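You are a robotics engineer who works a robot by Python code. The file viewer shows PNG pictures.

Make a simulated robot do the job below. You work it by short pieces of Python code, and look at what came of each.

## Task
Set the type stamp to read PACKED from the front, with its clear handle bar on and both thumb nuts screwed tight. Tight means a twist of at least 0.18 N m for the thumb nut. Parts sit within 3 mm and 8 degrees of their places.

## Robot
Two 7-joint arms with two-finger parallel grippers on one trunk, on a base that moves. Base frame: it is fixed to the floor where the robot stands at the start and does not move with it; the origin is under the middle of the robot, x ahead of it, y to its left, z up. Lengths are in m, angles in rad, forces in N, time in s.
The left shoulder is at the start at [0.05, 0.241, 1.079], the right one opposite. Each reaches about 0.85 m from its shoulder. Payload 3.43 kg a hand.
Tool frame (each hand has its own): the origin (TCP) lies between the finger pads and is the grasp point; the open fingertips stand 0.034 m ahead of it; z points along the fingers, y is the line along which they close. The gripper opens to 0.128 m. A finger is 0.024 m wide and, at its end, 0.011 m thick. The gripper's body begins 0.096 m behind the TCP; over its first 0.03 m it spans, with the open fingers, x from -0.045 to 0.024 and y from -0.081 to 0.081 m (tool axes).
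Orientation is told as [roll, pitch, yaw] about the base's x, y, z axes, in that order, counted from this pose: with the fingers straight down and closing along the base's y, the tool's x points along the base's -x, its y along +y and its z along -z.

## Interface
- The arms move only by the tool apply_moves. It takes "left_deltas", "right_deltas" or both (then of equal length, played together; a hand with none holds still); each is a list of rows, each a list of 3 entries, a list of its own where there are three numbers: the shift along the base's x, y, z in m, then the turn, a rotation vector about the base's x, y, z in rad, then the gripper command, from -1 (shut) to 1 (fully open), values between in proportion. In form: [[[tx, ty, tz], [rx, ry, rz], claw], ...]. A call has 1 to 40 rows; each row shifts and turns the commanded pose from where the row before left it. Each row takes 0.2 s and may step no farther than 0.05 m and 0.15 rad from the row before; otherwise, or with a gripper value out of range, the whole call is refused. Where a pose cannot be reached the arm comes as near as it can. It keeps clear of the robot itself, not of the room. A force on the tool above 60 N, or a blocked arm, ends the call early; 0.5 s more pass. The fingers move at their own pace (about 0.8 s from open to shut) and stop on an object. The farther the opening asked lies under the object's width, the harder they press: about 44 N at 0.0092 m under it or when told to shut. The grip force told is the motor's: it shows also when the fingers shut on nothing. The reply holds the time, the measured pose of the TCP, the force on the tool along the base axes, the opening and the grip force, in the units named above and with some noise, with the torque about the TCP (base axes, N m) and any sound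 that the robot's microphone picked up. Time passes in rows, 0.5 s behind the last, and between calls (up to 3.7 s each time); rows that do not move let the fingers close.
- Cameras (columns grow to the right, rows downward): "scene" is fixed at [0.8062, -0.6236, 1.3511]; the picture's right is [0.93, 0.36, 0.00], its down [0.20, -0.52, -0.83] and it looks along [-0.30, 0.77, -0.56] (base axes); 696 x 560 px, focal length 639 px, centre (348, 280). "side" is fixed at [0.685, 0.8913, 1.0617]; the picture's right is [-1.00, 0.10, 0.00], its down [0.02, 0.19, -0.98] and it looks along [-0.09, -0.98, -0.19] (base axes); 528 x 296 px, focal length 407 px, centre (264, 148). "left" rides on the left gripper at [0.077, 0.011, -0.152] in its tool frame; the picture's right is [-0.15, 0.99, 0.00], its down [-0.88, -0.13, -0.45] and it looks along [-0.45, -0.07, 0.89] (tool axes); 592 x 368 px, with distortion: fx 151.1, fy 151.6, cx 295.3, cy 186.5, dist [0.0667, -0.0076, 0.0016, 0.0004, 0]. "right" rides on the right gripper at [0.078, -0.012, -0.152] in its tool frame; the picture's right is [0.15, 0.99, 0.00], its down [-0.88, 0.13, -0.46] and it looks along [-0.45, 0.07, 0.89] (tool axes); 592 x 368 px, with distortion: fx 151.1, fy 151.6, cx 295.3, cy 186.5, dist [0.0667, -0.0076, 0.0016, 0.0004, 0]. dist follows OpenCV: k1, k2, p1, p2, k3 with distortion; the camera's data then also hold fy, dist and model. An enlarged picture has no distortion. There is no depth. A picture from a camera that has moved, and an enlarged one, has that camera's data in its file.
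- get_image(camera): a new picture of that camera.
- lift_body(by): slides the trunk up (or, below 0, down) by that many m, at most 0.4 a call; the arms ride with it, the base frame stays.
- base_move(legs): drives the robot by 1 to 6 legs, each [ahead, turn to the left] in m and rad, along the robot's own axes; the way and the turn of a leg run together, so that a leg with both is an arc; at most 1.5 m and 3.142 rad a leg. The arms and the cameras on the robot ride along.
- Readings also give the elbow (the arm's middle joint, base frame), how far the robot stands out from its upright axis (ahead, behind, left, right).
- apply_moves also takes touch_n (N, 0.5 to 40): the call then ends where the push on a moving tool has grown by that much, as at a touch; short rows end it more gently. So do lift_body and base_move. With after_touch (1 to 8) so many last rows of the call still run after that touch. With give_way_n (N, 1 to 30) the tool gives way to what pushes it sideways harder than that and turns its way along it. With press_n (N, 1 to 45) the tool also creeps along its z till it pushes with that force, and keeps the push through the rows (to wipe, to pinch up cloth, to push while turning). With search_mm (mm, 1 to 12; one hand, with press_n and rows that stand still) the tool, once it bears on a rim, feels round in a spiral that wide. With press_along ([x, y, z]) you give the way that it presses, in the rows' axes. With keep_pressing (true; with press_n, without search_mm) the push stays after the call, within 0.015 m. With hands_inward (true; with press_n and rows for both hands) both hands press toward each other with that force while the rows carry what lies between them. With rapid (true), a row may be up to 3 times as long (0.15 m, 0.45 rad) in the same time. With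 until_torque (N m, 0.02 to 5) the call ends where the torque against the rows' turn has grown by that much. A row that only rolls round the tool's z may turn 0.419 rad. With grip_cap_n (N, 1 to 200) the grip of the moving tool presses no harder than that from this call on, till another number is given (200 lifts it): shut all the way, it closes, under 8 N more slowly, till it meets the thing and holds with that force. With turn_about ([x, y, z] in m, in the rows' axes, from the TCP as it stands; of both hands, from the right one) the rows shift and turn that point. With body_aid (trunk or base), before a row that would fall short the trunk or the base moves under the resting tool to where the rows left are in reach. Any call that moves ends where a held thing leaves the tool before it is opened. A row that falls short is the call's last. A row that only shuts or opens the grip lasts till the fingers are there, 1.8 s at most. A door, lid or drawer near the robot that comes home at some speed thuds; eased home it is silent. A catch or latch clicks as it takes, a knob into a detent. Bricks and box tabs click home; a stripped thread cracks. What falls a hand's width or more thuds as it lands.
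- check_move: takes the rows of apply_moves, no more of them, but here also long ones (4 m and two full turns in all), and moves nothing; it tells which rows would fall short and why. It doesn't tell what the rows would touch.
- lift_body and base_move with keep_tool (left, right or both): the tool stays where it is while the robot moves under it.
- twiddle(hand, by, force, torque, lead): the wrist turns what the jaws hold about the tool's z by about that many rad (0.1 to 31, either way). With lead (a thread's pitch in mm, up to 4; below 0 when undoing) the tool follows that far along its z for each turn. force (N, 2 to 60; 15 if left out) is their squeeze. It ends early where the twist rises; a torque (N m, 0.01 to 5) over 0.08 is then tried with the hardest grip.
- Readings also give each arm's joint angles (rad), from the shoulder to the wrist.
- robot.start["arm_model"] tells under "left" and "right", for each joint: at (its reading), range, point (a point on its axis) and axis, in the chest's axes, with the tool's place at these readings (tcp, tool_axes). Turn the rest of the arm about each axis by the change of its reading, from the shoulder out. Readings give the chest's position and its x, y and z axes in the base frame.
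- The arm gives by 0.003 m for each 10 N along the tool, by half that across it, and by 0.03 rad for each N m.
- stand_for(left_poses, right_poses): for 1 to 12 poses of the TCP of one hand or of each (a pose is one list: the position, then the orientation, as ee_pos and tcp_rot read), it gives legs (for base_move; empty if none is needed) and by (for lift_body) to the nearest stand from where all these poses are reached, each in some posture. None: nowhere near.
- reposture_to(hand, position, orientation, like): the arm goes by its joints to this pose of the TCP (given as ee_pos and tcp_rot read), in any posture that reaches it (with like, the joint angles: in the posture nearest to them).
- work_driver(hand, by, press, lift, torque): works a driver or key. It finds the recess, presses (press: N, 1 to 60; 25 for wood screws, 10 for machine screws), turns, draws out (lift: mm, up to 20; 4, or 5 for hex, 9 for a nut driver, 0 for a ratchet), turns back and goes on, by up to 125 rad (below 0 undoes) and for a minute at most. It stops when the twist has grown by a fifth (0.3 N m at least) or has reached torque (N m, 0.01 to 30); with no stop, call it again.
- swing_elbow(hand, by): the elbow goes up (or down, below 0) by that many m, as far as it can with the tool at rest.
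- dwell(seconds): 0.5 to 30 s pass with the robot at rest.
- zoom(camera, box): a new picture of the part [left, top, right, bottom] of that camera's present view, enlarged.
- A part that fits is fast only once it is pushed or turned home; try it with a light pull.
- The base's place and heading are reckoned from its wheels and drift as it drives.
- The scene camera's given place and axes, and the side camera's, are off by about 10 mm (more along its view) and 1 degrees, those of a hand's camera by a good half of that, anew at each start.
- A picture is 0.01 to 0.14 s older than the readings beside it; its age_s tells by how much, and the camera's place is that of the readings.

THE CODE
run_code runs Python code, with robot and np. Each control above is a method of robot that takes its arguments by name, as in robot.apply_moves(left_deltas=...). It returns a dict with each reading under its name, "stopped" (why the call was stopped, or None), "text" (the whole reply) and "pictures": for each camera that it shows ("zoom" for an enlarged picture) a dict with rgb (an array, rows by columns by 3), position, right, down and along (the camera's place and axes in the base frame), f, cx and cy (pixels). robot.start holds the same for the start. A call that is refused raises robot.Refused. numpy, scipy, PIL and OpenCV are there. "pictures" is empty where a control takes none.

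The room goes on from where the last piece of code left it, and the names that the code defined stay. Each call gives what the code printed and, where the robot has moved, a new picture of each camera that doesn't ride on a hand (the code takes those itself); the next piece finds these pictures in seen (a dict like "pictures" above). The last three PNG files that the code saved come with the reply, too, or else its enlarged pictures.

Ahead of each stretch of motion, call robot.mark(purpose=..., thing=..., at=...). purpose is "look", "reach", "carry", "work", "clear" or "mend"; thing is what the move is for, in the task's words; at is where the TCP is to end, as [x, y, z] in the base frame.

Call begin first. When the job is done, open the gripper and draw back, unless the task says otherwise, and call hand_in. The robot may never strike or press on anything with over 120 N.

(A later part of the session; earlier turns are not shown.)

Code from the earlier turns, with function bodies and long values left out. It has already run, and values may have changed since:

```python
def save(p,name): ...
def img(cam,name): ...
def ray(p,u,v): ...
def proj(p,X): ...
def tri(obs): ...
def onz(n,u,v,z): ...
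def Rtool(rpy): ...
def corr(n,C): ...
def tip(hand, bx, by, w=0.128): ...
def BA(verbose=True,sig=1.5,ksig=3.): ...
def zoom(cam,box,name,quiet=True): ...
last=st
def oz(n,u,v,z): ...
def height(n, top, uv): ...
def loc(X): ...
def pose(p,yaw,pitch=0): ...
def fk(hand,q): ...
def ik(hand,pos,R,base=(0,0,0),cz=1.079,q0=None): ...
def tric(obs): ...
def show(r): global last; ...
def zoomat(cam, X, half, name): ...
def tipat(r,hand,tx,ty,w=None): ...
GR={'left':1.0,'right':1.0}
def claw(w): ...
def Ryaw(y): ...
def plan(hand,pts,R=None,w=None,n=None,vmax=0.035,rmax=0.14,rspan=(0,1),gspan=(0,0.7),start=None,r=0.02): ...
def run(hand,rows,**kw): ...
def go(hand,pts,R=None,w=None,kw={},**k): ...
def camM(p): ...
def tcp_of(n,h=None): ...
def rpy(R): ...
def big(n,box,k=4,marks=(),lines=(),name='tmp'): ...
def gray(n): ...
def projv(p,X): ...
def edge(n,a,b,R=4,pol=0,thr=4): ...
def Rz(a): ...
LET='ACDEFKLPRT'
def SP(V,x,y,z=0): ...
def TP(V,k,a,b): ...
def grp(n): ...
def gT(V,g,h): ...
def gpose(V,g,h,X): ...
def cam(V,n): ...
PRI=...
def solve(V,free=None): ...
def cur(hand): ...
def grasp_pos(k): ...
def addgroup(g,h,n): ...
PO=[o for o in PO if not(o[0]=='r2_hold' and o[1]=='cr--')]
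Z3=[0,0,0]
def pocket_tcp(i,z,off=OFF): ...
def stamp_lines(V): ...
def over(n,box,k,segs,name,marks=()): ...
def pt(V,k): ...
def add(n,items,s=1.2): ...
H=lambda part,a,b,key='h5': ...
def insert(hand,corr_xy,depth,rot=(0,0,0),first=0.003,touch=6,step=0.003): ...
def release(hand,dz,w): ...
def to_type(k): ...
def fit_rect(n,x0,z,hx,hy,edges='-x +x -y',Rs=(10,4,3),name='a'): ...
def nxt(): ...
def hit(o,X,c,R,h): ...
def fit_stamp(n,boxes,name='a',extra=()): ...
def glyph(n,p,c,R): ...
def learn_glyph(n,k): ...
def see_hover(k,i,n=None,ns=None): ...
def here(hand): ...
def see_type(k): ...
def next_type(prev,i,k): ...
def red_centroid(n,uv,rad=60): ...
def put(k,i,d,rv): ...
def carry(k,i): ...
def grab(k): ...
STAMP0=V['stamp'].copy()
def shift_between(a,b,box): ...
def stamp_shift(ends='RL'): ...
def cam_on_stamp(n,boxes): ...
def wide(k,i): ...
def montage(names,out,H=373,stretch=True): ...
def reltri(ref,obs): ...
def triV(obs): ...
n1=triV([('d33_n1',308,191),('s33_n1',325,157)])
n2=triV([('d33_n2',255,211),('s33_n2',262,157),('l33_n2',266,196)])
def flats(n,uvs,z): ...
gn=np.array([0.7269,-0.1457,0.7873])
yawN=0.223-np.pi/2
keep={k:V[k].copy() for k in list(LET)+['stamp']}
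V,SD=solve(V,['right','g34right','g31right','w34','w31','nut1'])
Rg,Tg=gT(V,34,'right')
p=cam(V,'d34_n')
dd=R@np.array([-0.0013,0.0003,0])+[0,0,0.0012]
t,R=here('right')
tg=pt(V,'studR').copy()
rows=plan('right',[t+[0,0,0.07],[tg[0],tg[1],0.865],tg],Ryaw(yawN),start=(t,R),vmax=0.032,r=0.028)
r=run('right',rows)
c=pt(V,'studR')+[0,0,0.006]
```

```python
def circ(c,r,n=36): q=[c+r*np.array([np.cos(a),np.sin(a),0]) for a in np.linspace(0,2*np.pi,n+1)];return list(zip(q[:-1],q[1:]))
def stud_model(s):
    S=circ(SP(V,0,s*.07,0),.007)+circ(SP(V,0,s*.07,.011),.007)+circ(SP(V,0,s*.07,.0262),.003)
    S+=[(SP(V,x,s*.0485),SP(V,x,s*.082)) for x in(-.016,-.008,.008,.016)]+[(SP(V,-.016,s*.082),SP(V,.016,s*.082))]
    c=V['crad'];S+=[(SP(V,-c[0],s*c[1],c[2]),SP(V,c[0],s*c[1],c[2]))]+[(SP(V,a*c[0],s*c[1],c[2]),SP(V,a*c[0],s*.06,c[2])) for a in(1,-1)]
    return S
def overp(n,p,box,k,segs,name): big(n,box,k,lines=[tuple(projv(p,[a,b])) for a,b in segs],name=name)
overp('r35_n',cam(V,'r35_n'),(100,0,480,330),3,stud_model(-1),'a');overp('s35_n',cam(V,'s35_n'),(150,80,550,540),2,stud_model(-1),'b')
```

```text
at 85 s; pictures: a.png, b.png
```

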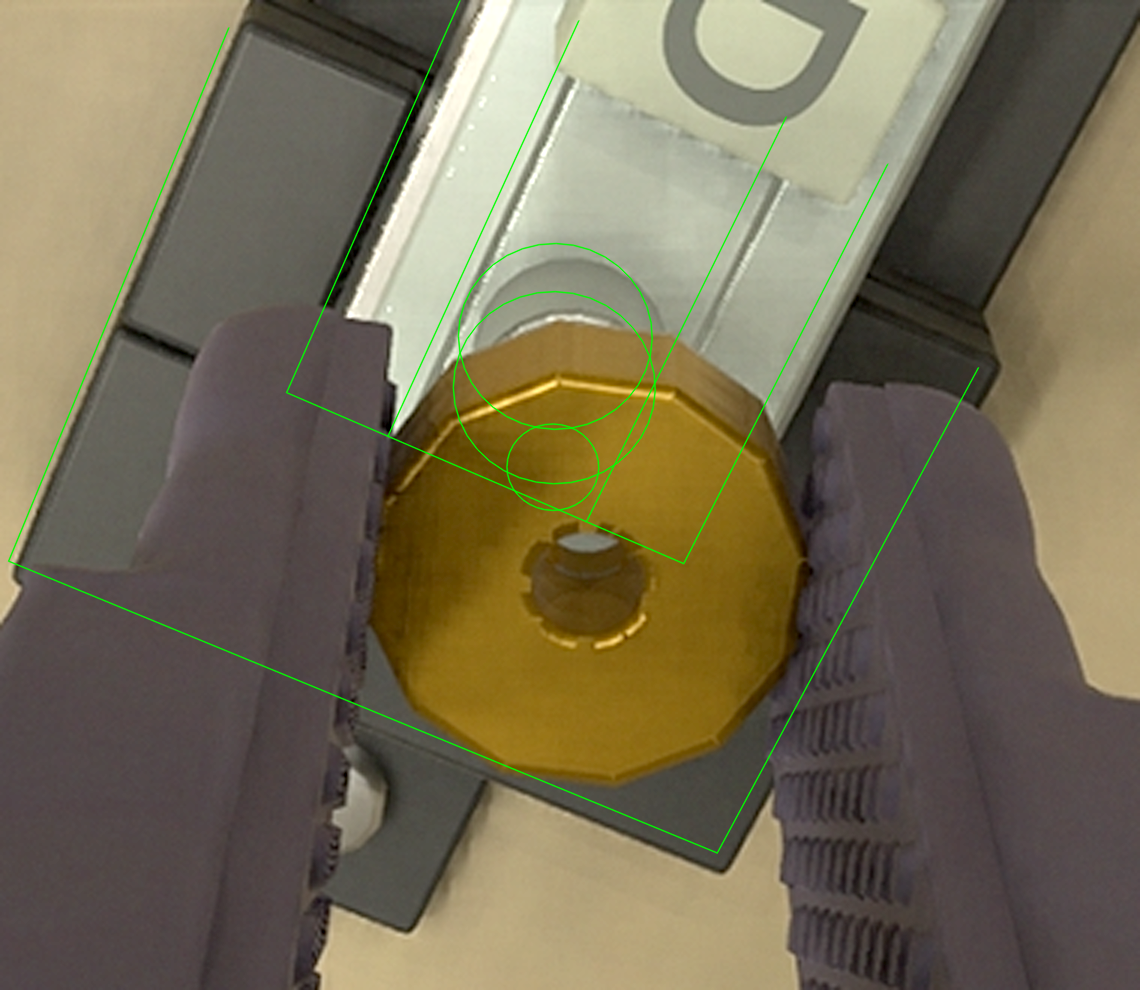

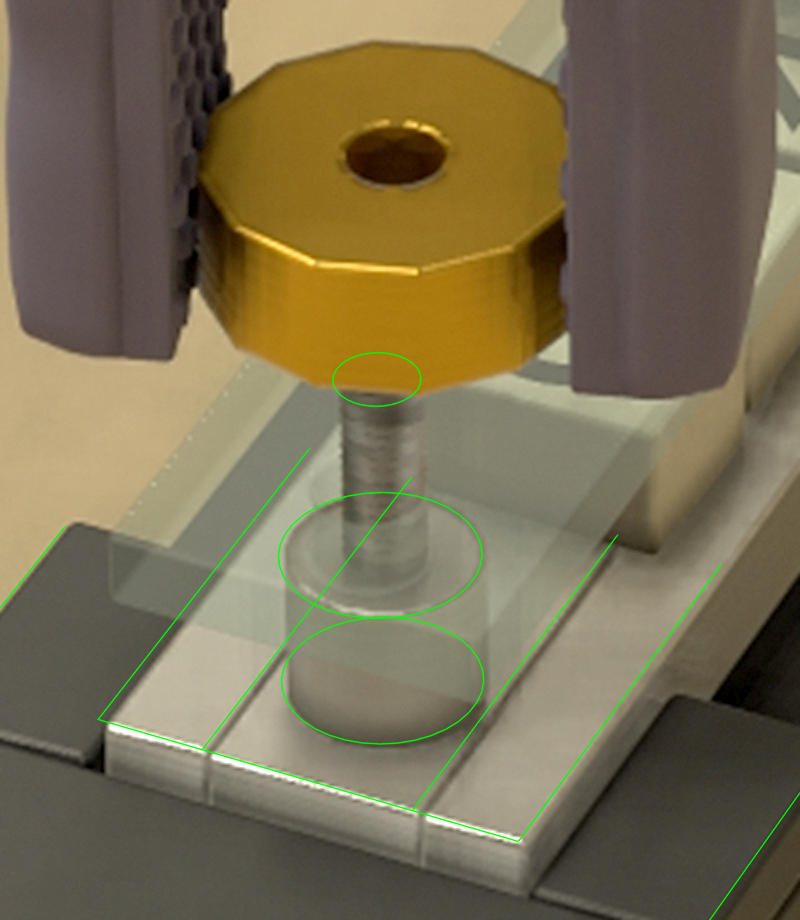

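```python
sR=pt(V,'studR')
dn=reltri(sR,[('r35_n',proj(cam(V,'r35_n'),sR)+[4.3,6.7],(296,195)),('s35_n',proj(cam(V,'s35_n'),sR)+[3,0.7],(348,157))])
t,R=tcp_of('r35_n');p=cam(V,'r35_n');o,d_=ray(p,296,195);o=R.T@(o-t);d_=R.T@d_
for zz in(0.023,0.024,0.025):print('nut in tool if z',zz,(o+d_*(zz-o[2])/d_[2])*1000)
print(rpy(R))
p=cam(V,'d35_n');print(proj(p,sR),proj(p,sR+dn),proj(p,sR+dn+[0.006,0.0115,-0.010]))
```

```text
offset mm [ 0.92  1.27 17.46] res [0.13, 0.13] cam shifts [array([-1.2,  0.8, -0.5]), array([-0.4, -0.1,  0.1])]
nut in tool if z 0.023 [ 0.8914  0.0567 23.    ]
nut in tool if z 0.024 [ 0.4786  0.114  24.    ]
nut in tool if z 0.025 [ 0.0658  0.1713 25.    ]
[ 0.0015 -0.0031 -1.3429]
[317.3636 198.8274] [314.8313 112.9524] [294.5141 182.1238]
at 85 s; pictures: none, as the robot has not moved
```

```python
g=GR['right'];rows=[[[-dn[0],-dn[1],-0.001],Z3,g]]+[[[0,0,-0.0012],Z3,g]]*7
r=run('right',rows,touch_n=3);print(r['text'][-300:])
c=pt(V,'studR')+[0,0,0.003]
zoomat('right',c,40,'r36_n');zoomat('scene',c,32,'s36_n');zoomat('side',c,24,'d36_n');
```

```text
t 87.1 stopped None
left [0.6596 0.3286 0.9292] [ 0.001  0.005 -1.641] F [0.1, -0.2, 0.0] T [0.02, -0.02, 0.02] w 0.0441 g 0.2
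right [0.5257 0.0566 0.8285] [ 0.002 -0.003 -1.342] F [-0.6, 0.9, 1.1] T [0.01, 0.04, -0.01] w 0.0254 g 16.8
turn about the tool's z of: [3.491, -2.618]
trunk travel left (down, up): [-0.251, 0.15]
robot x, y, heading: [0.1399, 0.0006, -0.011]
stands out: [0.582, 0.28, 0.535, 0.297]
chest position: [0.1442, 0.0003, 1.0782]
chest axes: [[1.0, -0.0014, 0.0001], [0.0014, 1.0, -0.0001], [-0.0001, 0.0001, 1.0]]
at 87 s; pictures: scene, side, r36_n.png, s36_n.png, d36_n.png
```

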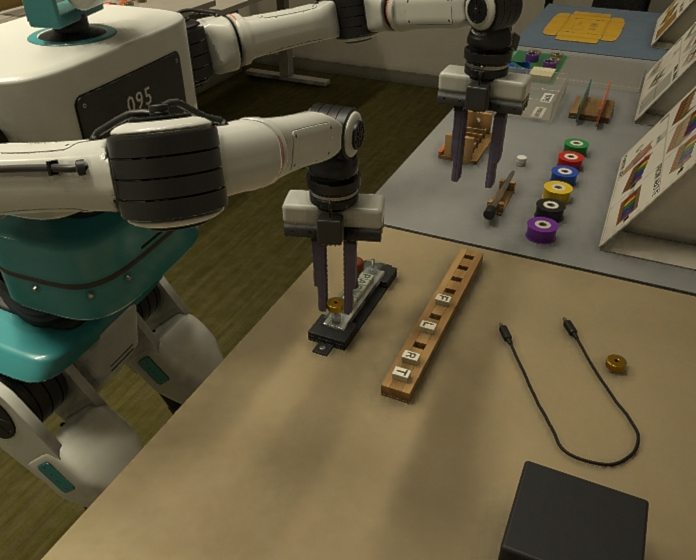

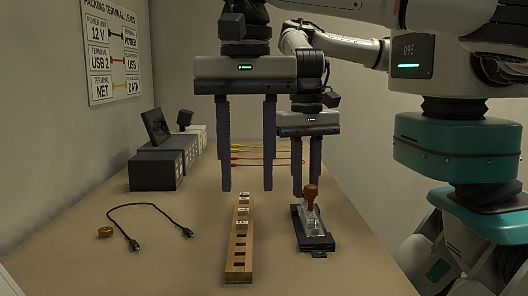

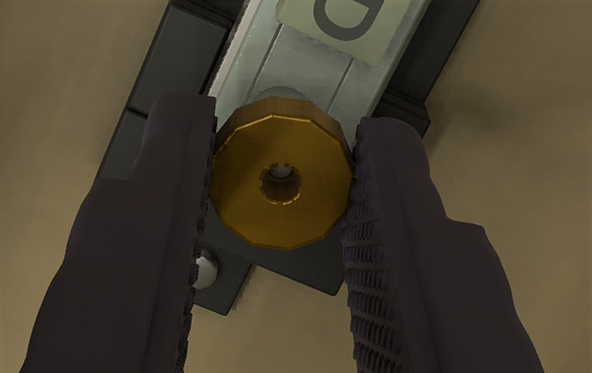

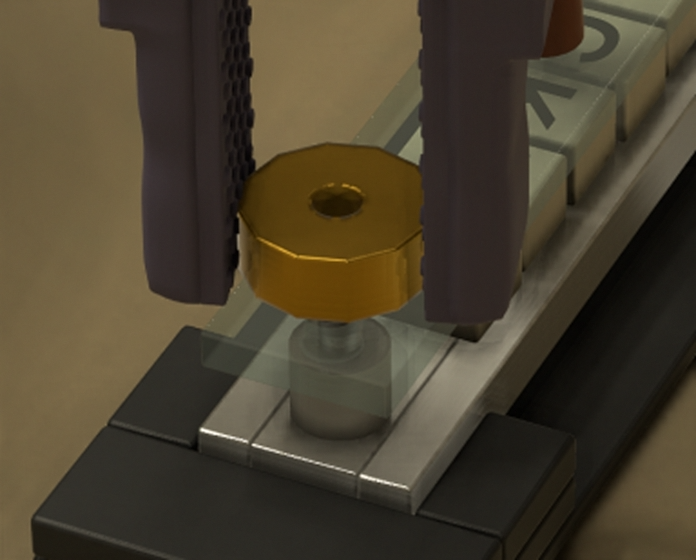

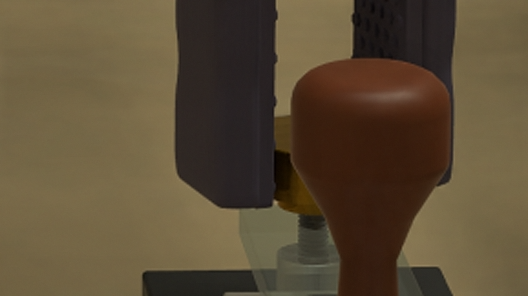

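```python
print(r['text'])
dn2=reltri(sR,[('r36_n',proj(cam(V,'r36_n'),SP(V,V['crad'][0],-V['crad'][1],V['crad'][2]))*0+proj(cam(V,'r36_n'),sR)+(np.array([335,296])-proj(cam(V,'r36_n'),SP(V,V['crad'][0],-V['crad'][1],V['crad'][2]))),(282,183)),('s36_n',proj(cam(V,'s36_n'),sR)+[3,0.7],(336,201))])
big('d36_n',(230,130,380,296),5,name='a')
```

```text
time: 87.1
left_ee_pos: [0.6596, 0.3286, 0.9292]
left_tcp_rot: [0.001, 0.005, -1.641]
left_wrist_force: [0.1, -0.2, 0.0]
left_ft_torque: [0.02, -0.02, 0.02]
left_width: 0.0441
left_gripper_force: 0.2
left_joint angles: [1.695, 0.899, -1.484, 1.459, 1.625, -1.763, -1.07]
left_elbow: [0.401, 0.4703, 1.104]
right_ee_pos: [0.5257, 0.0566, 0.8285]
right_tcp_rot: [0.002, -0.003, -1.342]
right_wrist_force: [-0.6, 0.9, 1.1]
right_ft_torque: [0.01, 0.04, -0.01]
right_width: 0.0254
right_gripper_force: 16.8
right_joint angles: [1.775, 0.037, -1.824, 1.635, -1.379, 1.319, -0.253]
right_elbow: [0.5017, -0.234, 1.1381]
right joints allow a turn about the tool's z of: [3.491, -2.618]
trunk travel left (down, up): [-0.251, 0.15]
robot x, y, heading: [0.1399, 0.0006, -0.011]
stands out: [0.582, 0.28, 0.535, 0.297]
chest position: [0.1442, 0.0003, 1.0782]
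chest axes: [[1.0, -0.0014, 0.0001], [0.0014, 1.0, -0.0001], [-0.0001, 0.0001, 1.0]]
offset mm [-0.08 -0.04  7.85] res [0.46, 0.46] cam shifts [array([-0.4,  1.1, -0.5]), array([-0.4, -0.1,  0.1])]
at 87 s; pictures: a.png
```

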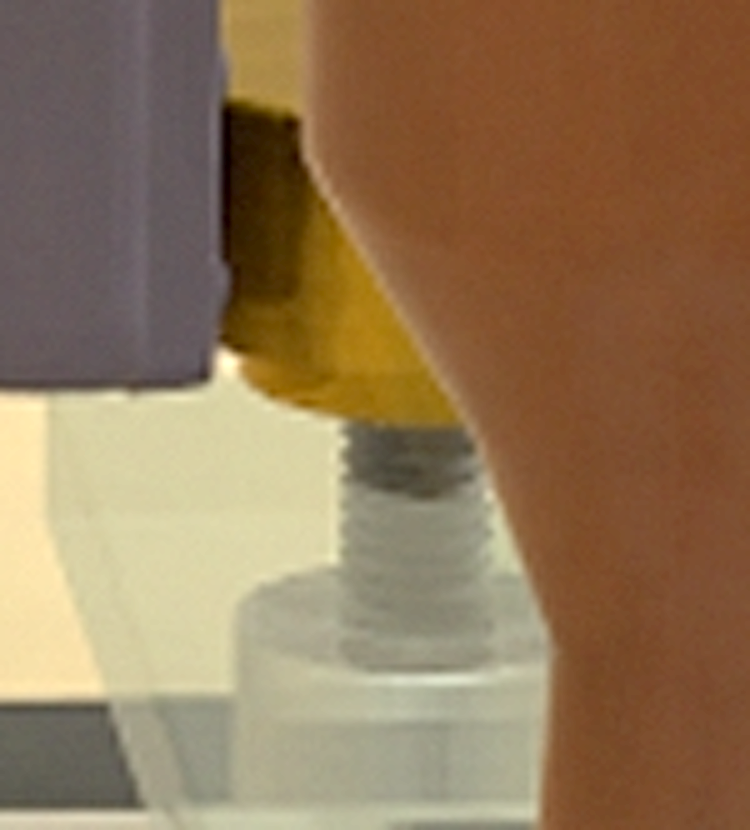

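```python
robot.mark(purpose='work',thing='thumb nut',at=[float(sR[0]),float(sR[1]),0.8245])
rows=[[Z3,[0,0,-0.35],-1.0]]*8
try:
    r=run('right',rows,press_n=4,until_torque=0.25,grip_cap_n=200)
except robot.Refused as e:
    print('refused',e)
print(r['text'])
zoomat('scene',c,32,'s37_n');zoomat('side',c,24,'d37_n');
```

```text
t 89.1 stopped None
left [0.6596 0.3285 0.9292] [ 0.001  0.005 -1.641] F [-0.9, 0.5, 0.0] T [-0.04, -0.02, 0.02] w 0.0441 g 0.1
right [0.5257 0.0566 0.828 ] [-0.002 -0.006  2.141] F [1.1, 1.0, 2.9] T [0.0, 0.01, -0.01] w 0.0247 g 42.1
time: 89.1
left_ee_pos: [0.6596, 0.3285, 0.9292]
left_tcp_rot: [0.001, 0.005, -1.641]
left_wrist_force: [-0.9, 0.5, 0.0]
left_ft_torque: [-0.04, -0.02, 0.02]
left_width: 0.0441
left_gripper_force: 0.1
left_joint angles: [1.695, 0.899, -1.484, 1.459, 1.625, -1.763, -1.07]
left_elbow: [0.401, 0.4703, 1.104]
right_ee_pos: [0.5257, 0.0566, 0.828]
right_tcp_rot: [-0.002, -0.006, 2.141]
right_wrist_force: [1.1, 1.0, 2.9]
right_ft_torque: [0.0, 0.01, -0.01]
right_width: 0.0247
right_gripper_force: 42.1
right_joint angles: [1.932, -0.012, -1.99, 1.641, -1.203, 1.143, 2.494]
right_elbow: [0.4849, -0.222, 1.1816]
right joints allow a turn about the tool's z of: [0.698, -5.411]
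trunk travel left (down, up): [-0.251, 0.15]
robot x, y, heading: [0.1399, 0.0006, -0.011]
stands out: [0.582, 0.28, 0.534, 0.298]
chest position: [0.1442, 0.0002, 1.0781]
chest axes: [[1.0, -0.0015, 0.0002], [0.0015, 1.0, 0.0], [-0.0002, 0.0, 1.0]]
at 89 s; pictures: scene, side, s37_n.png, d37_n.png
```

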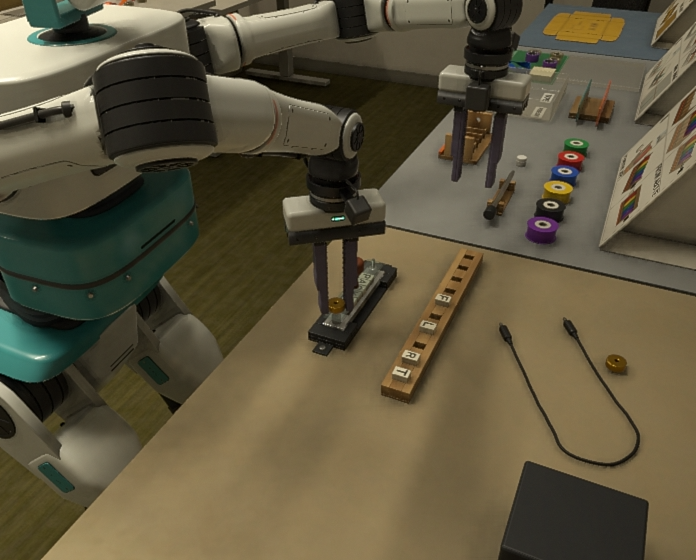

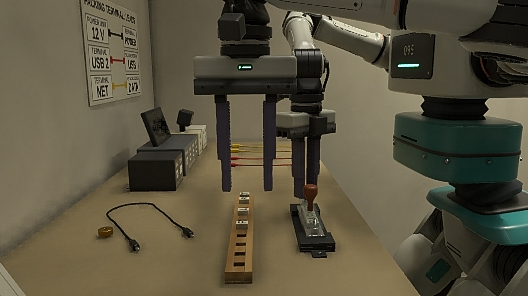

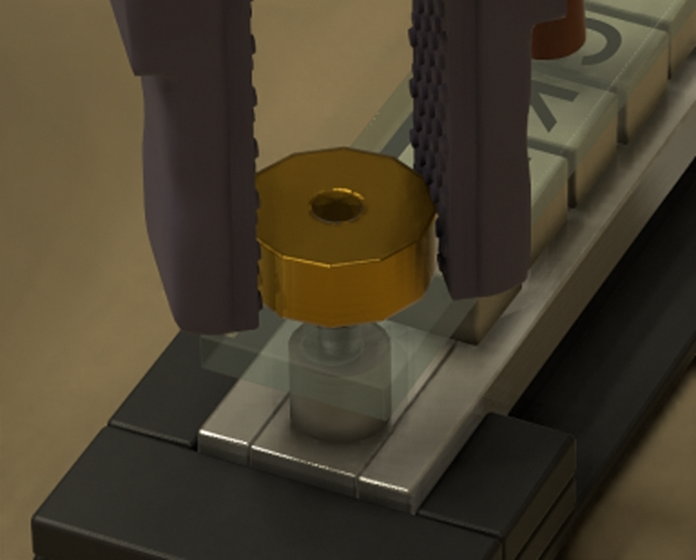

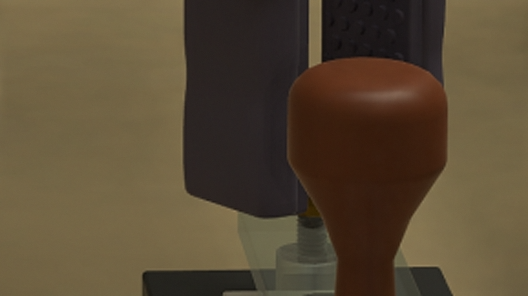

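```python
r=show(robot.twiddle(hand='right',by=31,force=15,torque=0.3,lead=1.0));print(r['text'])
zoomat('scene',c,32,'s38_n');zoomat('side',c,24,'d38_n');zoomat('right',c,40,'r38_n');
```

```text
t 148.8 stopped None
left [0.6597 0.3286 0.9292] [ 0.001  0.005 -1.641] F [-0.8, -0.4, 0.1] T [0.0, 0.0, 0.04] w 0.0441 g 0.0
right [0.5256 0.0566 0.8279] [0.    0.    1.782] F [0.7, -1.0, -0.7] T [-0.02, -0.02, 0.01] w 0.0394 g 0.0
time: 148.8
left_ee_pos: [0.6597, 0.3286, 0.9292]
left_tcp_rot: [0.001, 0.005, -1.641]
left_wrist_force: [-0.8, -0.4, 0.1]
left_mean force: [0.08, -0.3, -0.12]
left_ft_torque: [0.0, 0.0, 0.04]
left_width: 0.0441
left_gripper_force: 0.0
left_joint angles: [1.689, 0.901, -1.485, 1.463, 1.623, -1.759, -1.07]
left_elbow: [0.4003, 0.4738, 1.1064]
right_ee_pos: [0.5256, 0.0566, 0.8279]
right_tcp_rot: [0.0, 0.0, 1.782]
right_wrist_force: [0.7, -1.0, -0.7]
right_mean force: [0.15, -0.09, -0.2]
right_ft_torque: [-0.02, -0.02, 0.01]
right_width: 0.0394
right_gripper_force: 0.0
right_joint angles: [1.627, 0.065, -1.684, 1.637, -1.522, 1.454, 2.923]
right_elbow: [0.5058, -0.2421, 1.0964]
trunk travel left (down, up): [-0.25, 0.151]
robot x, y, heading: [0.1399, 0.0006, -0.011]
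stands out: [0.582, 0.28, 0.535, 0.3]
chest position: [0.1431, 0.0005, 1.0816]
chest axes: [[1.0, -0.0015, 0.0], [0.0015, 1.0, 0.0], [0.0, 0.0, 1.0]]
fingers rolled: 16.057
strokes: 6
at 149 s; pictures: scene, side, s38_n.png, d38_n.png, r38_n.png
```

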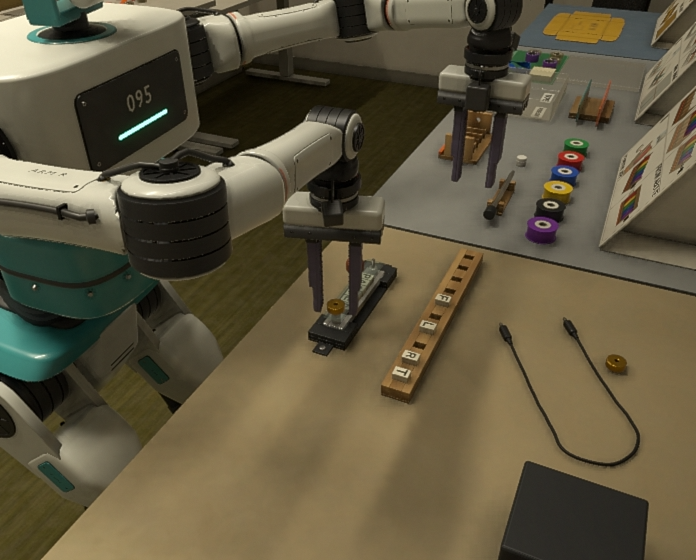

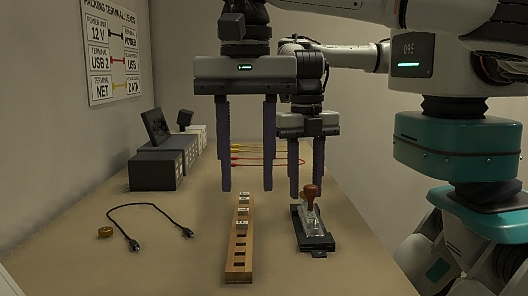

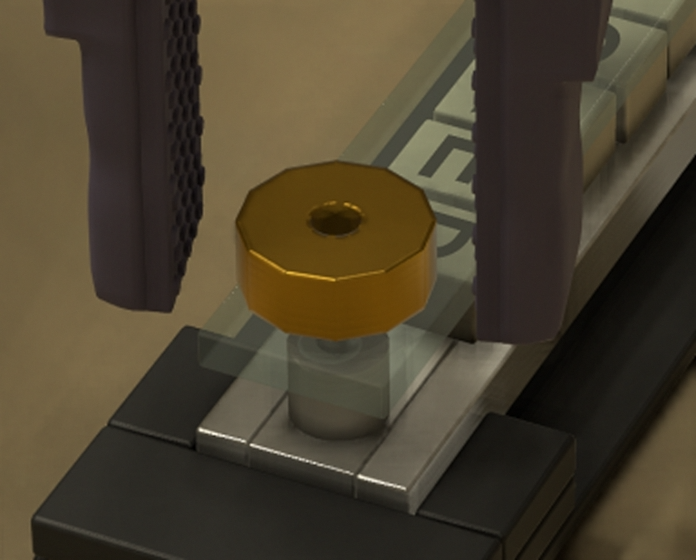

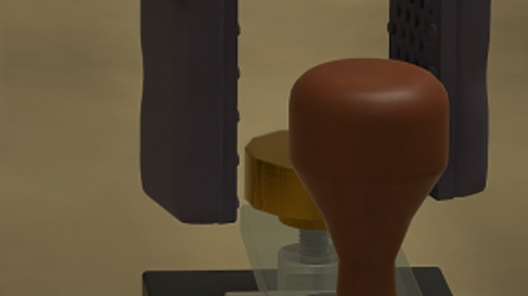

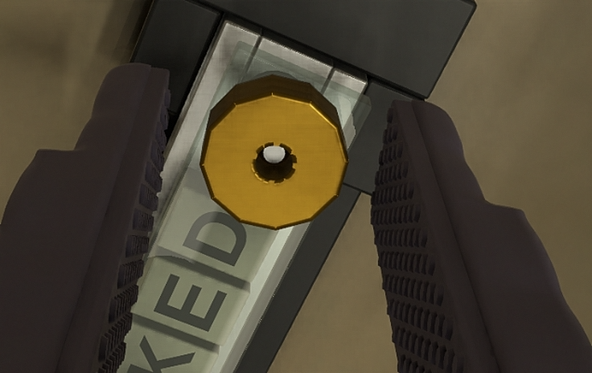

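```python
r=show(robot.twiddle(hand='right',by=14,force=15,torque=0.3,lead=1.0));print(r['text'][-420:])
zoomat('scene',c,32,'s39_n');zoomat('side',c,24,'d39_n');zoomat('right',c,40,'r39_n');
```

```text
t 194.4 stopped the twist at the wrist rose to the torque asked for
left [0.6597 0.3285 0.9291] [ 0.001  0.005 -1.641] F [-0.3, 0.3, -0.5] T [0.0, 0.03, -0.03] w 0.0441 g 0.0
right [0.5261 0.0566 0.8283] [-0.005  0.002  3.067] F [0.3, 0.0, -0.7] T [-0.02, 0.02, 0.01] w 0.0393 g 0.1
0.072, -1.616, 1.639, -1.588, 1.522, 1.642]
right_elbow: [0.5036, -0.2412, 1.0775]
trunk travel left (down, up): [-0.252, 0.149]
robot x, y, heading: [0.1399, 0.0006, -0.011]
stands out: [0.582, 0.28, 0.535, 0.301]
chest position: [0.1431, 0.0005, 1.0816]
chest axes: [[1.0, -0.0015, 0.0], [0.0015, 1.0, 0.0], [0.0, 0.0, 1.0]]
fingers rolled: 8.046
strokes: 5
stopped: the twist at the wrist rose to the torque asked for
at 194 s; pictures: scene, side, s39_n.png, d39_n.png, r39_n.png
```

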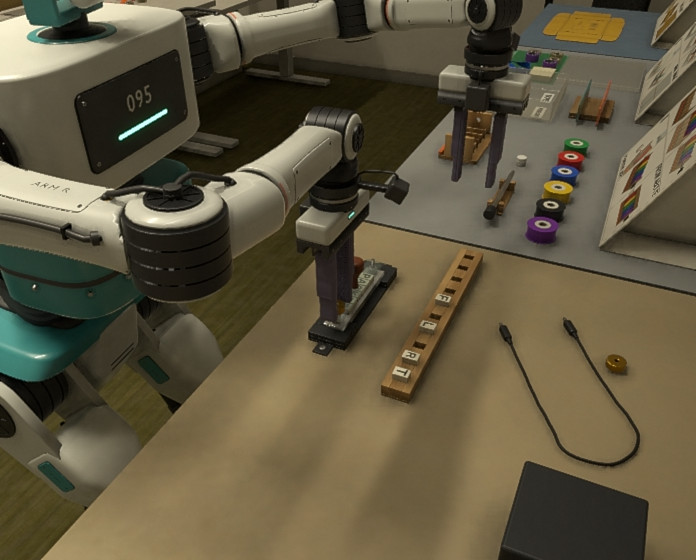

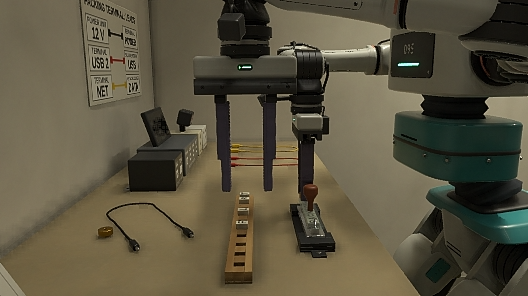

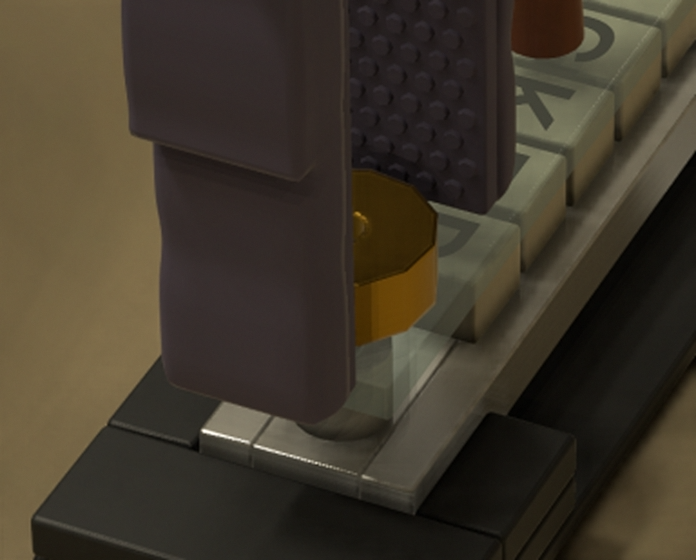

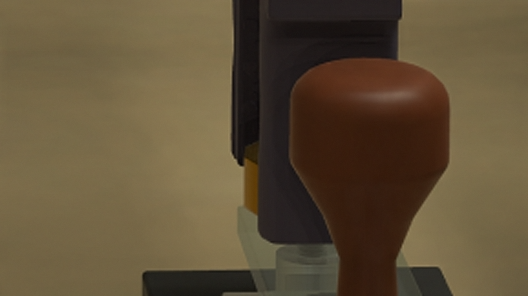

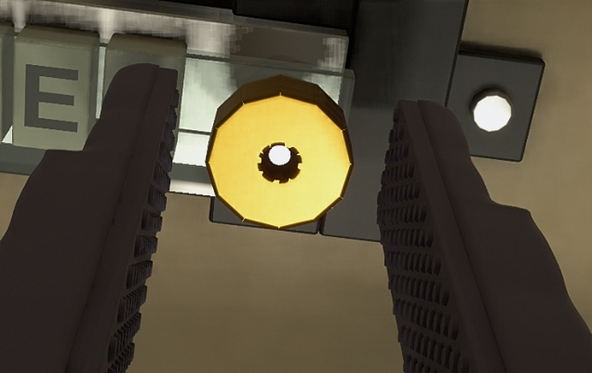

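```python
p=cam(V,'s_nut2')
for uv in[(2,92),(70,215),(140,335),(215,450),(280,550)]:
    X=onz(p,*uv,0.7505);d_=X-n2;print(X,np.hypot(*d_[:2]).round(4),np.arctan2(d_[1],d_[0]).round(2))
p=cam(V,'scene0');print([onz(p,*uv,0.84).round(3) for uv in[(527,461),(648,500)]])
for b in[(0.2428,-0.0134,-0.27)]:
    for yw in(-1.882,-0.835,-2.405): print(ik('left',[.9187,.119,.787],Ryaw(yw),base=b,q0=last['left_joint angles']))
```

```text
[0.8699 0.1524 0.7505] 0.0592 2.54
[0.8811 0.1279 0.7505] 0.0387 2.91
[0.8919 0.1052 0.7505] 0.0301 -2.67
[0.9029 0.0848 0.7505] 0.0376 -2.0
[0.9121 0.0677 0.7505] 0.0517 -1.7
[array([ 0.824, -0.169,  0.84 ]), array([ 0.939, -0.175,  0.84 ])]
(array([ 1.47,  0.53, -1.55,  0.85,  1.53, -1.48, -1.3 ]), np.float64(0.0), array([0.66, 0.27, 1.05]))
(array([ 1.47,  0.53, -1.55,  0.85,  1.53, -1.48, -0.25]), np.float64(0.0), array([0.66, 0.27, 1.05]))
(array([ 1.47,  0.53, -1.55,  0.84,  1.53, -1.48, -1.82]), np.float64(0.0), array([0.66, 0.27, 1.05]))
at 194 s; pictures: none, as the robot has not moved
```

```python
GR['right']=claw(0.0393)
t,R=here('right');pk=[0.50,-0.19,0.96]
rows=plan('right',[t+[0,0,0.05],pk],None,start=(t,R),vmax=0.036,r=0.025)
print(len(rows),robot.check_move(right_deltas=rows)['text'])
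robot.mark(purpose='clear',thing='thumb nut',at=pk)
r=run('right',rows)
zoomat('scene',SP(V,0,0.0,0.02),60,'s_st');zoomat('side',SP(V,0,0.0,0.02),44,'d_st');
```

```text
12 every row is in reach
t 197.3 stopped None
left [0.6596 0.3285 0.9292] [ 0.001  0.005 -1.641] F [0.4, -0.8, -0.6] T [-0.01, 0.02, -0.01] w 0.0441 g 0.1
right [ 0.499  -0.1912  0.9611] [-0.005  0.004  3.067] F [0.0, 0.5, 0.9] T [-0.02, 0.01, -0.02] w 0.0393 g 0.0
at 197 s; pictures: scene, side, s_st.png, d_st.png
```

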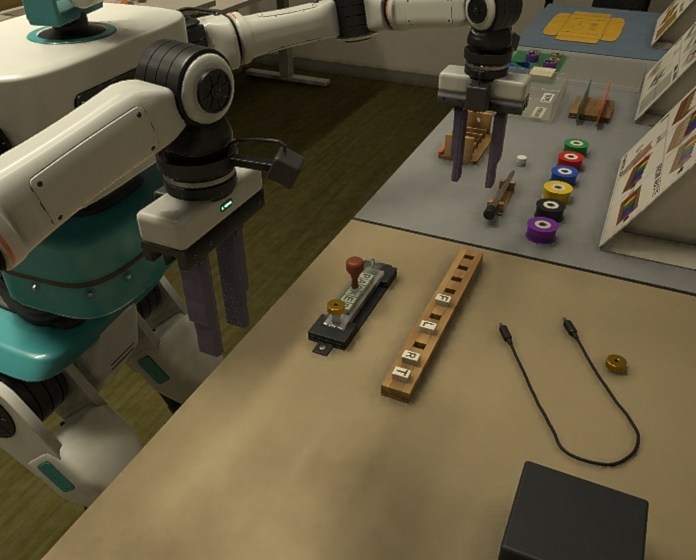

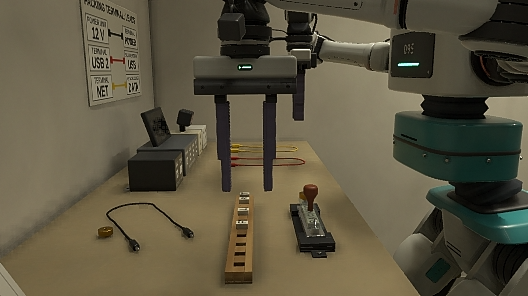

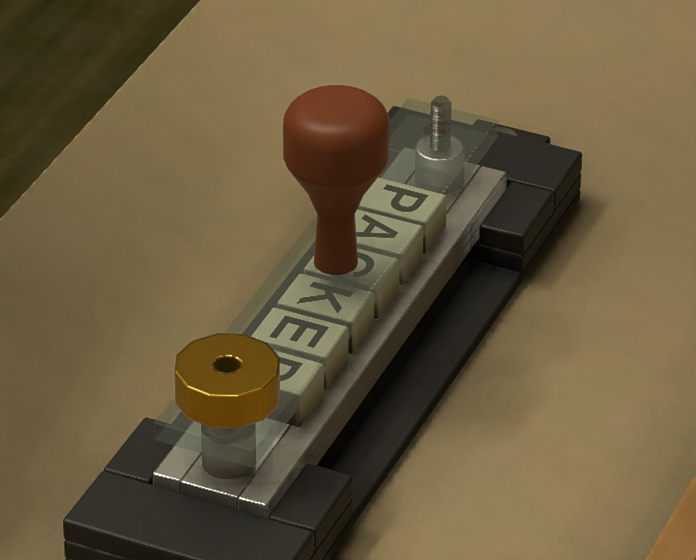

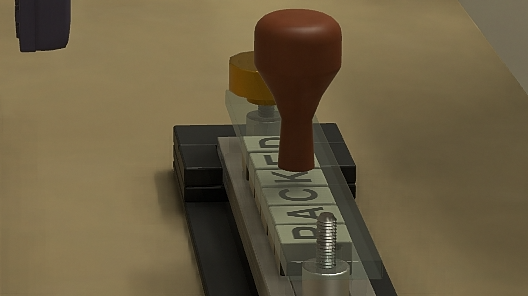

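```python
robot.mark(purpose='reach',thing='thumb nut',at=[0.9187,0.119,0.787])
r=show(robot.base_move(legs=[[0.10,-0.27]]));print(r['text'][-330:])
t,R=here('left');print(t,rpy(R))
p=zoomat('left',n2,50,'l40_n');print(proj(cam(V,'l40_n'),n2))
```

```text
t 198.8 stopped None
left [0.8296 0.1658 0.928 ] [-0.001  0.003 -1.913] F [-0.1, 0.2, -0.2] T [0.06, 0.01, 0.01] w 0.0441 g 0.0
right [ 0.5347 -0.2928  0.9608] [-0.005  0.002  2.794] F [-0.3, -0.1, 0.2] T [0.0, -0.05, 0.0] w 0.0393 g 0.1
.133, -1.286, 1.801, 1.382]
right_elbow: [0.3683, -0.5294, 1.1224]
trunk travel left (down, up): [-0.252, 0.149]
robot x, y, heading: [0.2456, -0.0132, -0.272]
stands out: [0.582, 0.28, 0.534, 0.53]
chest position: [0.244, -0.0139, 1.0801]
chest axes: [[0.9629, -0.2699, -0.0001], [0.2699, 0.9629, 0.0002], [0.0001, -0.0002, 1.0]]
[0.8298 0.1656 0.9274] [-0.0015  0.0025 -1.9129]
[287.7192 193.7756]
at 199 s; pictures: scene, side, l40_n.png
```

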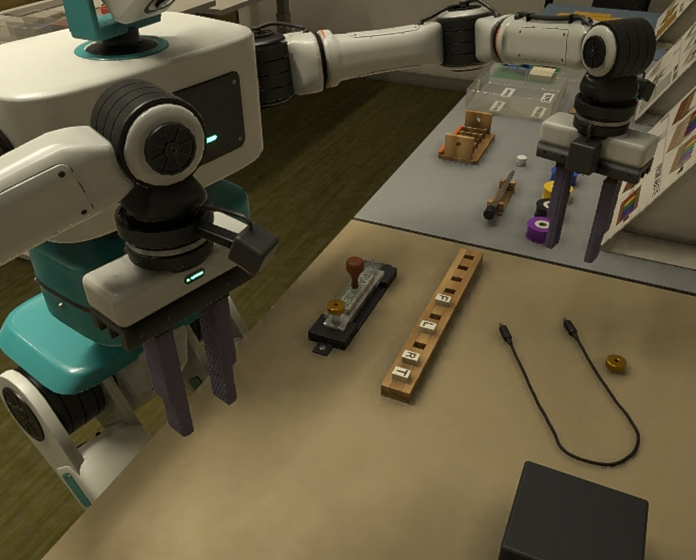

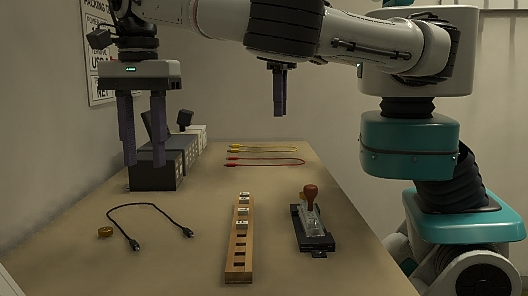

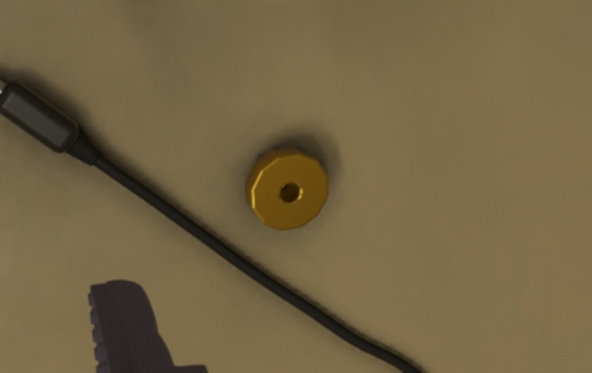

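```python
g2=onz(cam(V,'l40_n'),290,192,0.7623);print(g2);g2[2]=0.7875
rows=plan('left',[[g2[0],g2[1],0.85],g2],Ryaw(-2.405),0.039,start=(t,R),vmax=0.028,rspan=(0,0.7),gspan=(0,0.01),r=0.03)
print(len(rows),robot.check_move(left_deltas=rows)['text'])
r=run('left',rows);print(r['left_joint angles'])
zoomat('left',n2,50,'l41_n');zoomat('scene',n2,45,'s41_n');zoomat('side',n2,30,'d41_n');
```

```text
[0.9196 0.1192 0.7623]
9 every row is in reach
t 201.1 stopped None
left [0.9173 0.119  0.7888] [-0.003 -0.001 -2.406] F [0.7, 0.4, -0.2] T [0.0, 0.02, -0.01] w 0.0392 g 0.0
right [ 0.5349 -0.2929  0.9609] [-0.005  0.002  2.794] F [-0.3, -0.3, 0.0] T [0.0, 0.01, 0.0] w 0.0393 g 0.1
[1.45, 0.543, -1.531, 0.86, 1.508, -1.489, -1.813]
at 201 s; pictures: scene, side, l41_n.png, s41_n.png, d41_n.png
```

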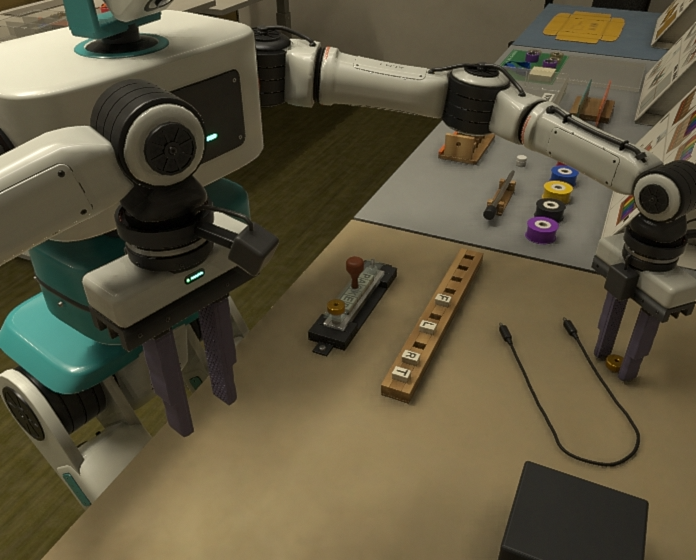

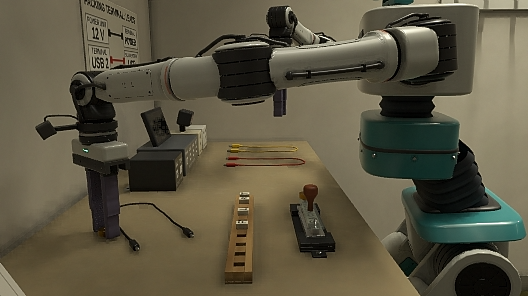

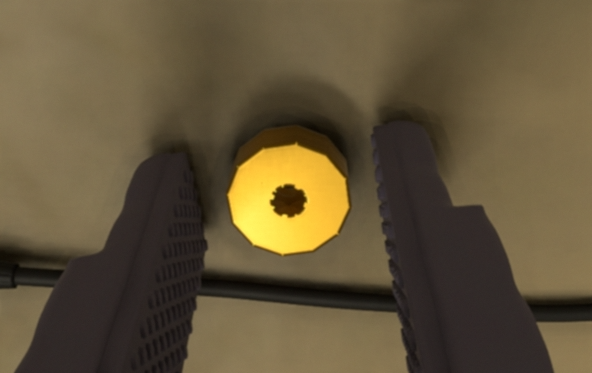

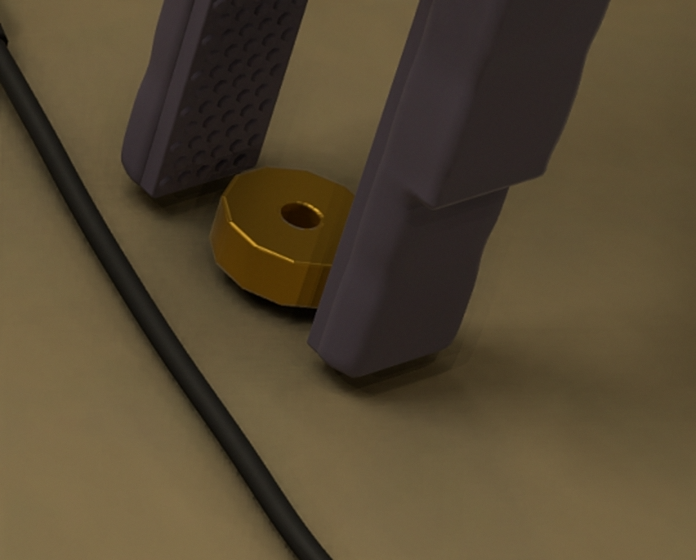

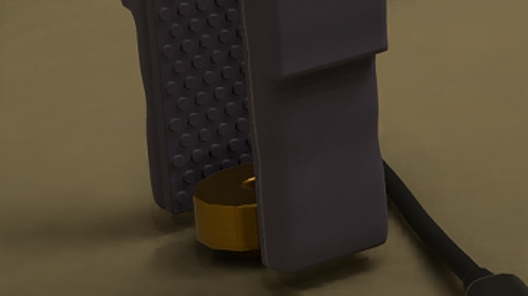

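```python
addgroup(41,'left','l41_n');V['w41']=np.array([0.0414]);PRI['g41left']=np.r_[.003,.003,.001,.002,.002,.003]
add('l41_n',[('nut2',(289,200)),(('F',41,'left',1,-1,'w41'),(186,152)),(('F',41,'left',1,1,'w41'),(374,127))])
add('s41_n',[('nut2',(302,214)),(('F',41,'left',-1,-1,'w41'),(154,197)),(('F',41,'left',-1,1,'w41'),(307,344))],1.5)
add('d41_n',[(('F',41,'left',1,1,'w41'),(172,214)),(('F',41,'left',1,-1,'w41'),(262,265))],2)
add('d33_n2',[('nut2',(255,211))],2)
keep={k:V[k].copy() for k in list(LET)+['stamp']};V['stamp']=STAMP0.copy()
V,SD=solve(V,['g41left','w41','nut2']);V.update(keep)
for k in['g41left','w41','nut2']: print(k,V[k],(SD[k]*1000).round(2))
print([(n,k,(proj(cam(V,n),pt(V,k))-uv).round(0).tolist()) for n,k,uv,s in PO if '41' in n])
t,R=tcp_of('l41_n');Rg,Tg=gT(V,41,'left');t,R=Rg@t+Tg,Rg@R
reln=R.T@(V['nut2']-t);print('nut in tool',reln,t,rpy(R))
```

```text
rms 0.7128926740783906
g41left [-0.0011  0.0013  0.0001  0.0002  0.0001 -0.0007] [0.17 0.26 0.22 1.99 1.98 2.96]
w41 [0.0411] [0.32]
nut2 [0.9191 0.1188 0.7624] [0.13 0.22 0.16]
[('l41_n', 'nut2', [-0.0, 1.0]), ('l41_n', ('F', 41, 'left', 1, -1, 'w41'), [-1.0, 1.0]), ('l41_n', ('F', 41, 'left', 1, 1, 'w41'), [-1.0, 0.0]), ('s41_n', 'nut2', [-0.0, 1.0]), ('s41_n', ('F', 41, 'left', -1, -1, 'w41'), [-1.0, 1.0]), ('s41_n', ('F', 41, 'left', -1, 1, 'w41'), [1.0, -1.0]), ('d41_n', ('F', 41, 'left', 1, 1, 'w41'), [1.0, -0.0]), ('d41_n', ('F', 41, 'left', 1, -1, 'w41'), [1.0, -1.0])]
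nut in tool [0.0012 0.0007 0.0245] [0.9177 0.1186 0.787 ] [ 0.0006 -0.0038 -2.4053]
at 201 s; pictures: none, as the robot has not moved
```

```python
dd=R@np.array([reln[0],reln[1],0])+[0,0,-0.0008]
r=run('left',[[dd.tolist(),Z3,GR['left']],[Z3,Z3,-1.0]],grip_cap_n=20)
if r['left_gripper_force']<8: r=run('left',[[Z3,Z3,-1.0]])
assert 0.023<r['left_width']<0.028
sL=pt(V,'studL')
robot.mark(purpose='carry',thing='thumb nut',at=[float(sL[0]),float(sL[1]),0.828])
t,R=here('left')
rows=plan('left',[t+[0,0,0.035],t+[-0.05,0,0.085]],Ryaw(-2.0),start=(t,R),vmax=0.028,rspan=(0.25,1),r=0.02)
r=run('left',rows)
assert 0.023<r['left_width']<0.028 and r['stopped'] is None
r=show(robot.base_move(legs=[[-0.10,0.27]]));print(r['text'][-330:])
zoomat('left',SP(V,0,0.03,0.01),60,'l42_st')
t,R=here('left');zoomat('scene',t+[0,0,-0.025],45,'s42_n');
```

```text
t 202.7 stopped None
left [0.9196 0.1193 0.7869] [ 0.002  0.004 -2.405] F [-0.2, -0.2, 1.0] T [-0.01, -0.02, 0.03] w 0.0263 g 21.8
right [ 0.535  -0.2929  0.9609] [-0.005  0.002  2.794] F [0.6, 0.0, -0.7] T [0.03, 0.01, 0.0] w 0.0393 g 0.1
t 204.2 stopped None
left [0.8707 0.1183 0.8739] [-0.001 -0.005 -1.999] F [-0.1, -0.5, 0.3] T [-0.06, 0.0, -0.02] w 0.0263 g 20.7
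right [ 0.5351 -0.293   0.9609] [-0.005  0.002  2.794] F [-0.2, -0.3, -0.2] T [-0.01, -0.02, -0.03] w 0.0393 g 0.0
t 205.7 stopped None
left [0.7116 0.2958 0.8736] [-0.002 -0.001 -1.732] F [0.0, 0.1, -0.1] T [0.01, -0.03, 0.0] w 0.0263 g 21.1
right [ 0.4963 -0.1901  0.9606] [-0.005  0.005  3.064] F [0.0, 0.9, 0.3] T [0.0, 0.02, 0.01] w 0.0393 g 0.1
-1.347, 2.135, -1.288, 1.799, 1.384]
right_elbow: [0.402, -0.4645, 1.1204]
trunk travel left (down, up): [-0.252, 0.149]
robot x, y, heading: [0.1432, -0.0022, -0.0]
stands out: [0.635, 0.28, 0.491, 0.529]
chest position: [0.1434, 0.0012, 1.081]
chest axes: [[1.0, -0.0043, 0.0002], [0.0043, 1.0, -0.0002], [-0.0002, 0.0002, 1.0]]
at 206 s; pictures: scene, side, l42_st.png, s42_n.png
```

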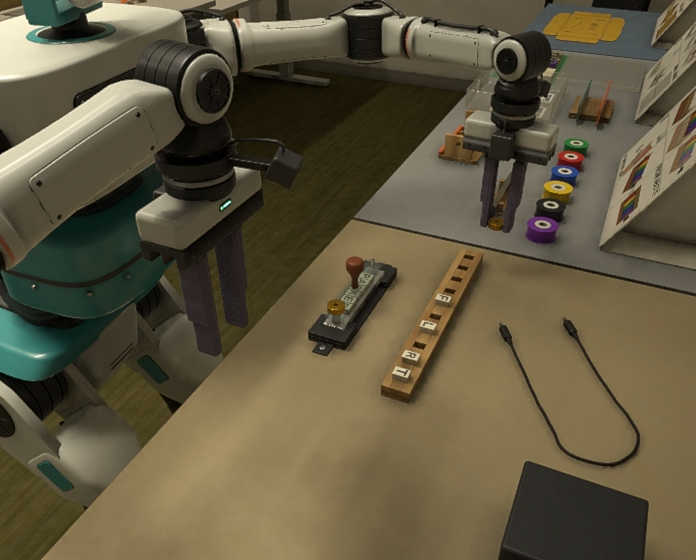

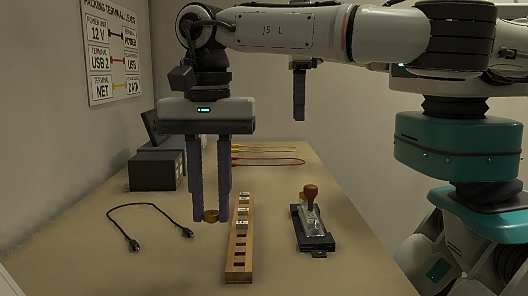

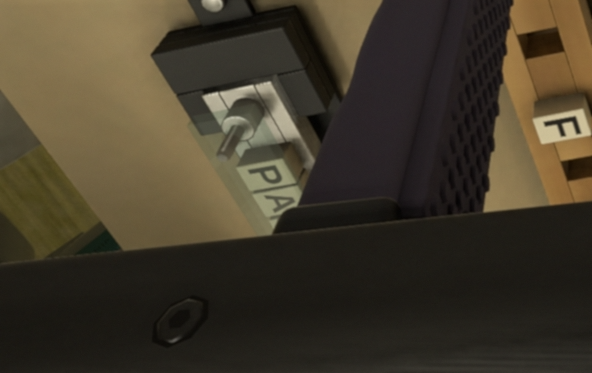

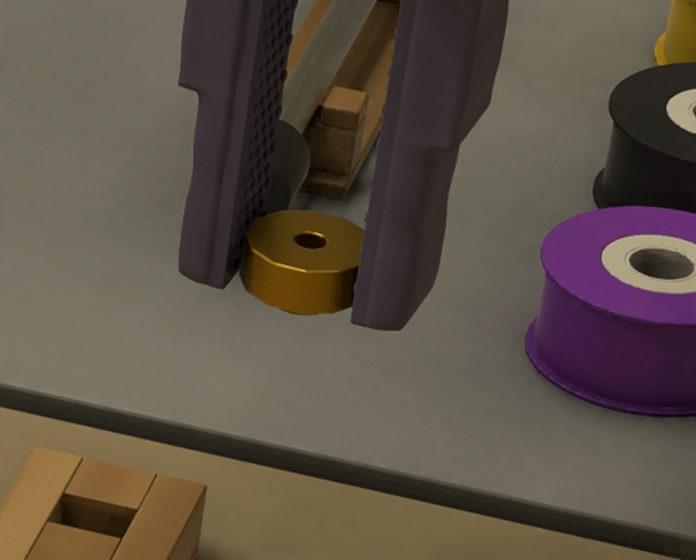

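```python
print(proj(cam(V,'l42_st'),sL),onz(cam(V,'l42_st'),224,157,sL[2])-sL,onz(cam(V,'l42_st'),560,126,V['zt'][0])-pt(V,'F'))
t,R=here('left');tg=sL.copy();tg[2]=0.8385
rows=plan('left',[[tg[0],tg[1],0.868],tg],Ryaw(-1.45),start=(t,R),vmax=0.03,r=0.025,rspan=(0,0.8))
print(len(rows),robot.check_move(left_deltas=rows)['text'])
r=run('left',rows);print(r['left_joint angles'])
c=sL+[0,0,0.006]
zoomat('left',c,40,'l43_n');zoomat('scene',c,32,'s43_n');zoomat('side',c,26,'d43_n');
```

```text
[224.2278 157.803 ] [0.0001 0.0004 0.    ] [-0.0012  0.0018  0.    ]
11 every row is in reach
t 208.3 stopped None
left [0.5334 0.1969 0.8397] [ 0.002 -0.002 -1.454] F [-0.2, 0.3, -0.2] T [-0.03, 0.02, -0.04] w 0.0263 g 21.4
right [ 0.496  -0.1901  0.9606] [-0.005  0.003  3.064] F [0.4, 0.7, -0.1] T [-0.03, 0.02, 0.0] w 0.0393 g 0.1
[1.522, 0.888, -1.529, 2.082, 1.545, -1.588, -0.258]
at 208 s; pictures: scene, side, l43_n.png, s43_n.png, d43_n.png
```

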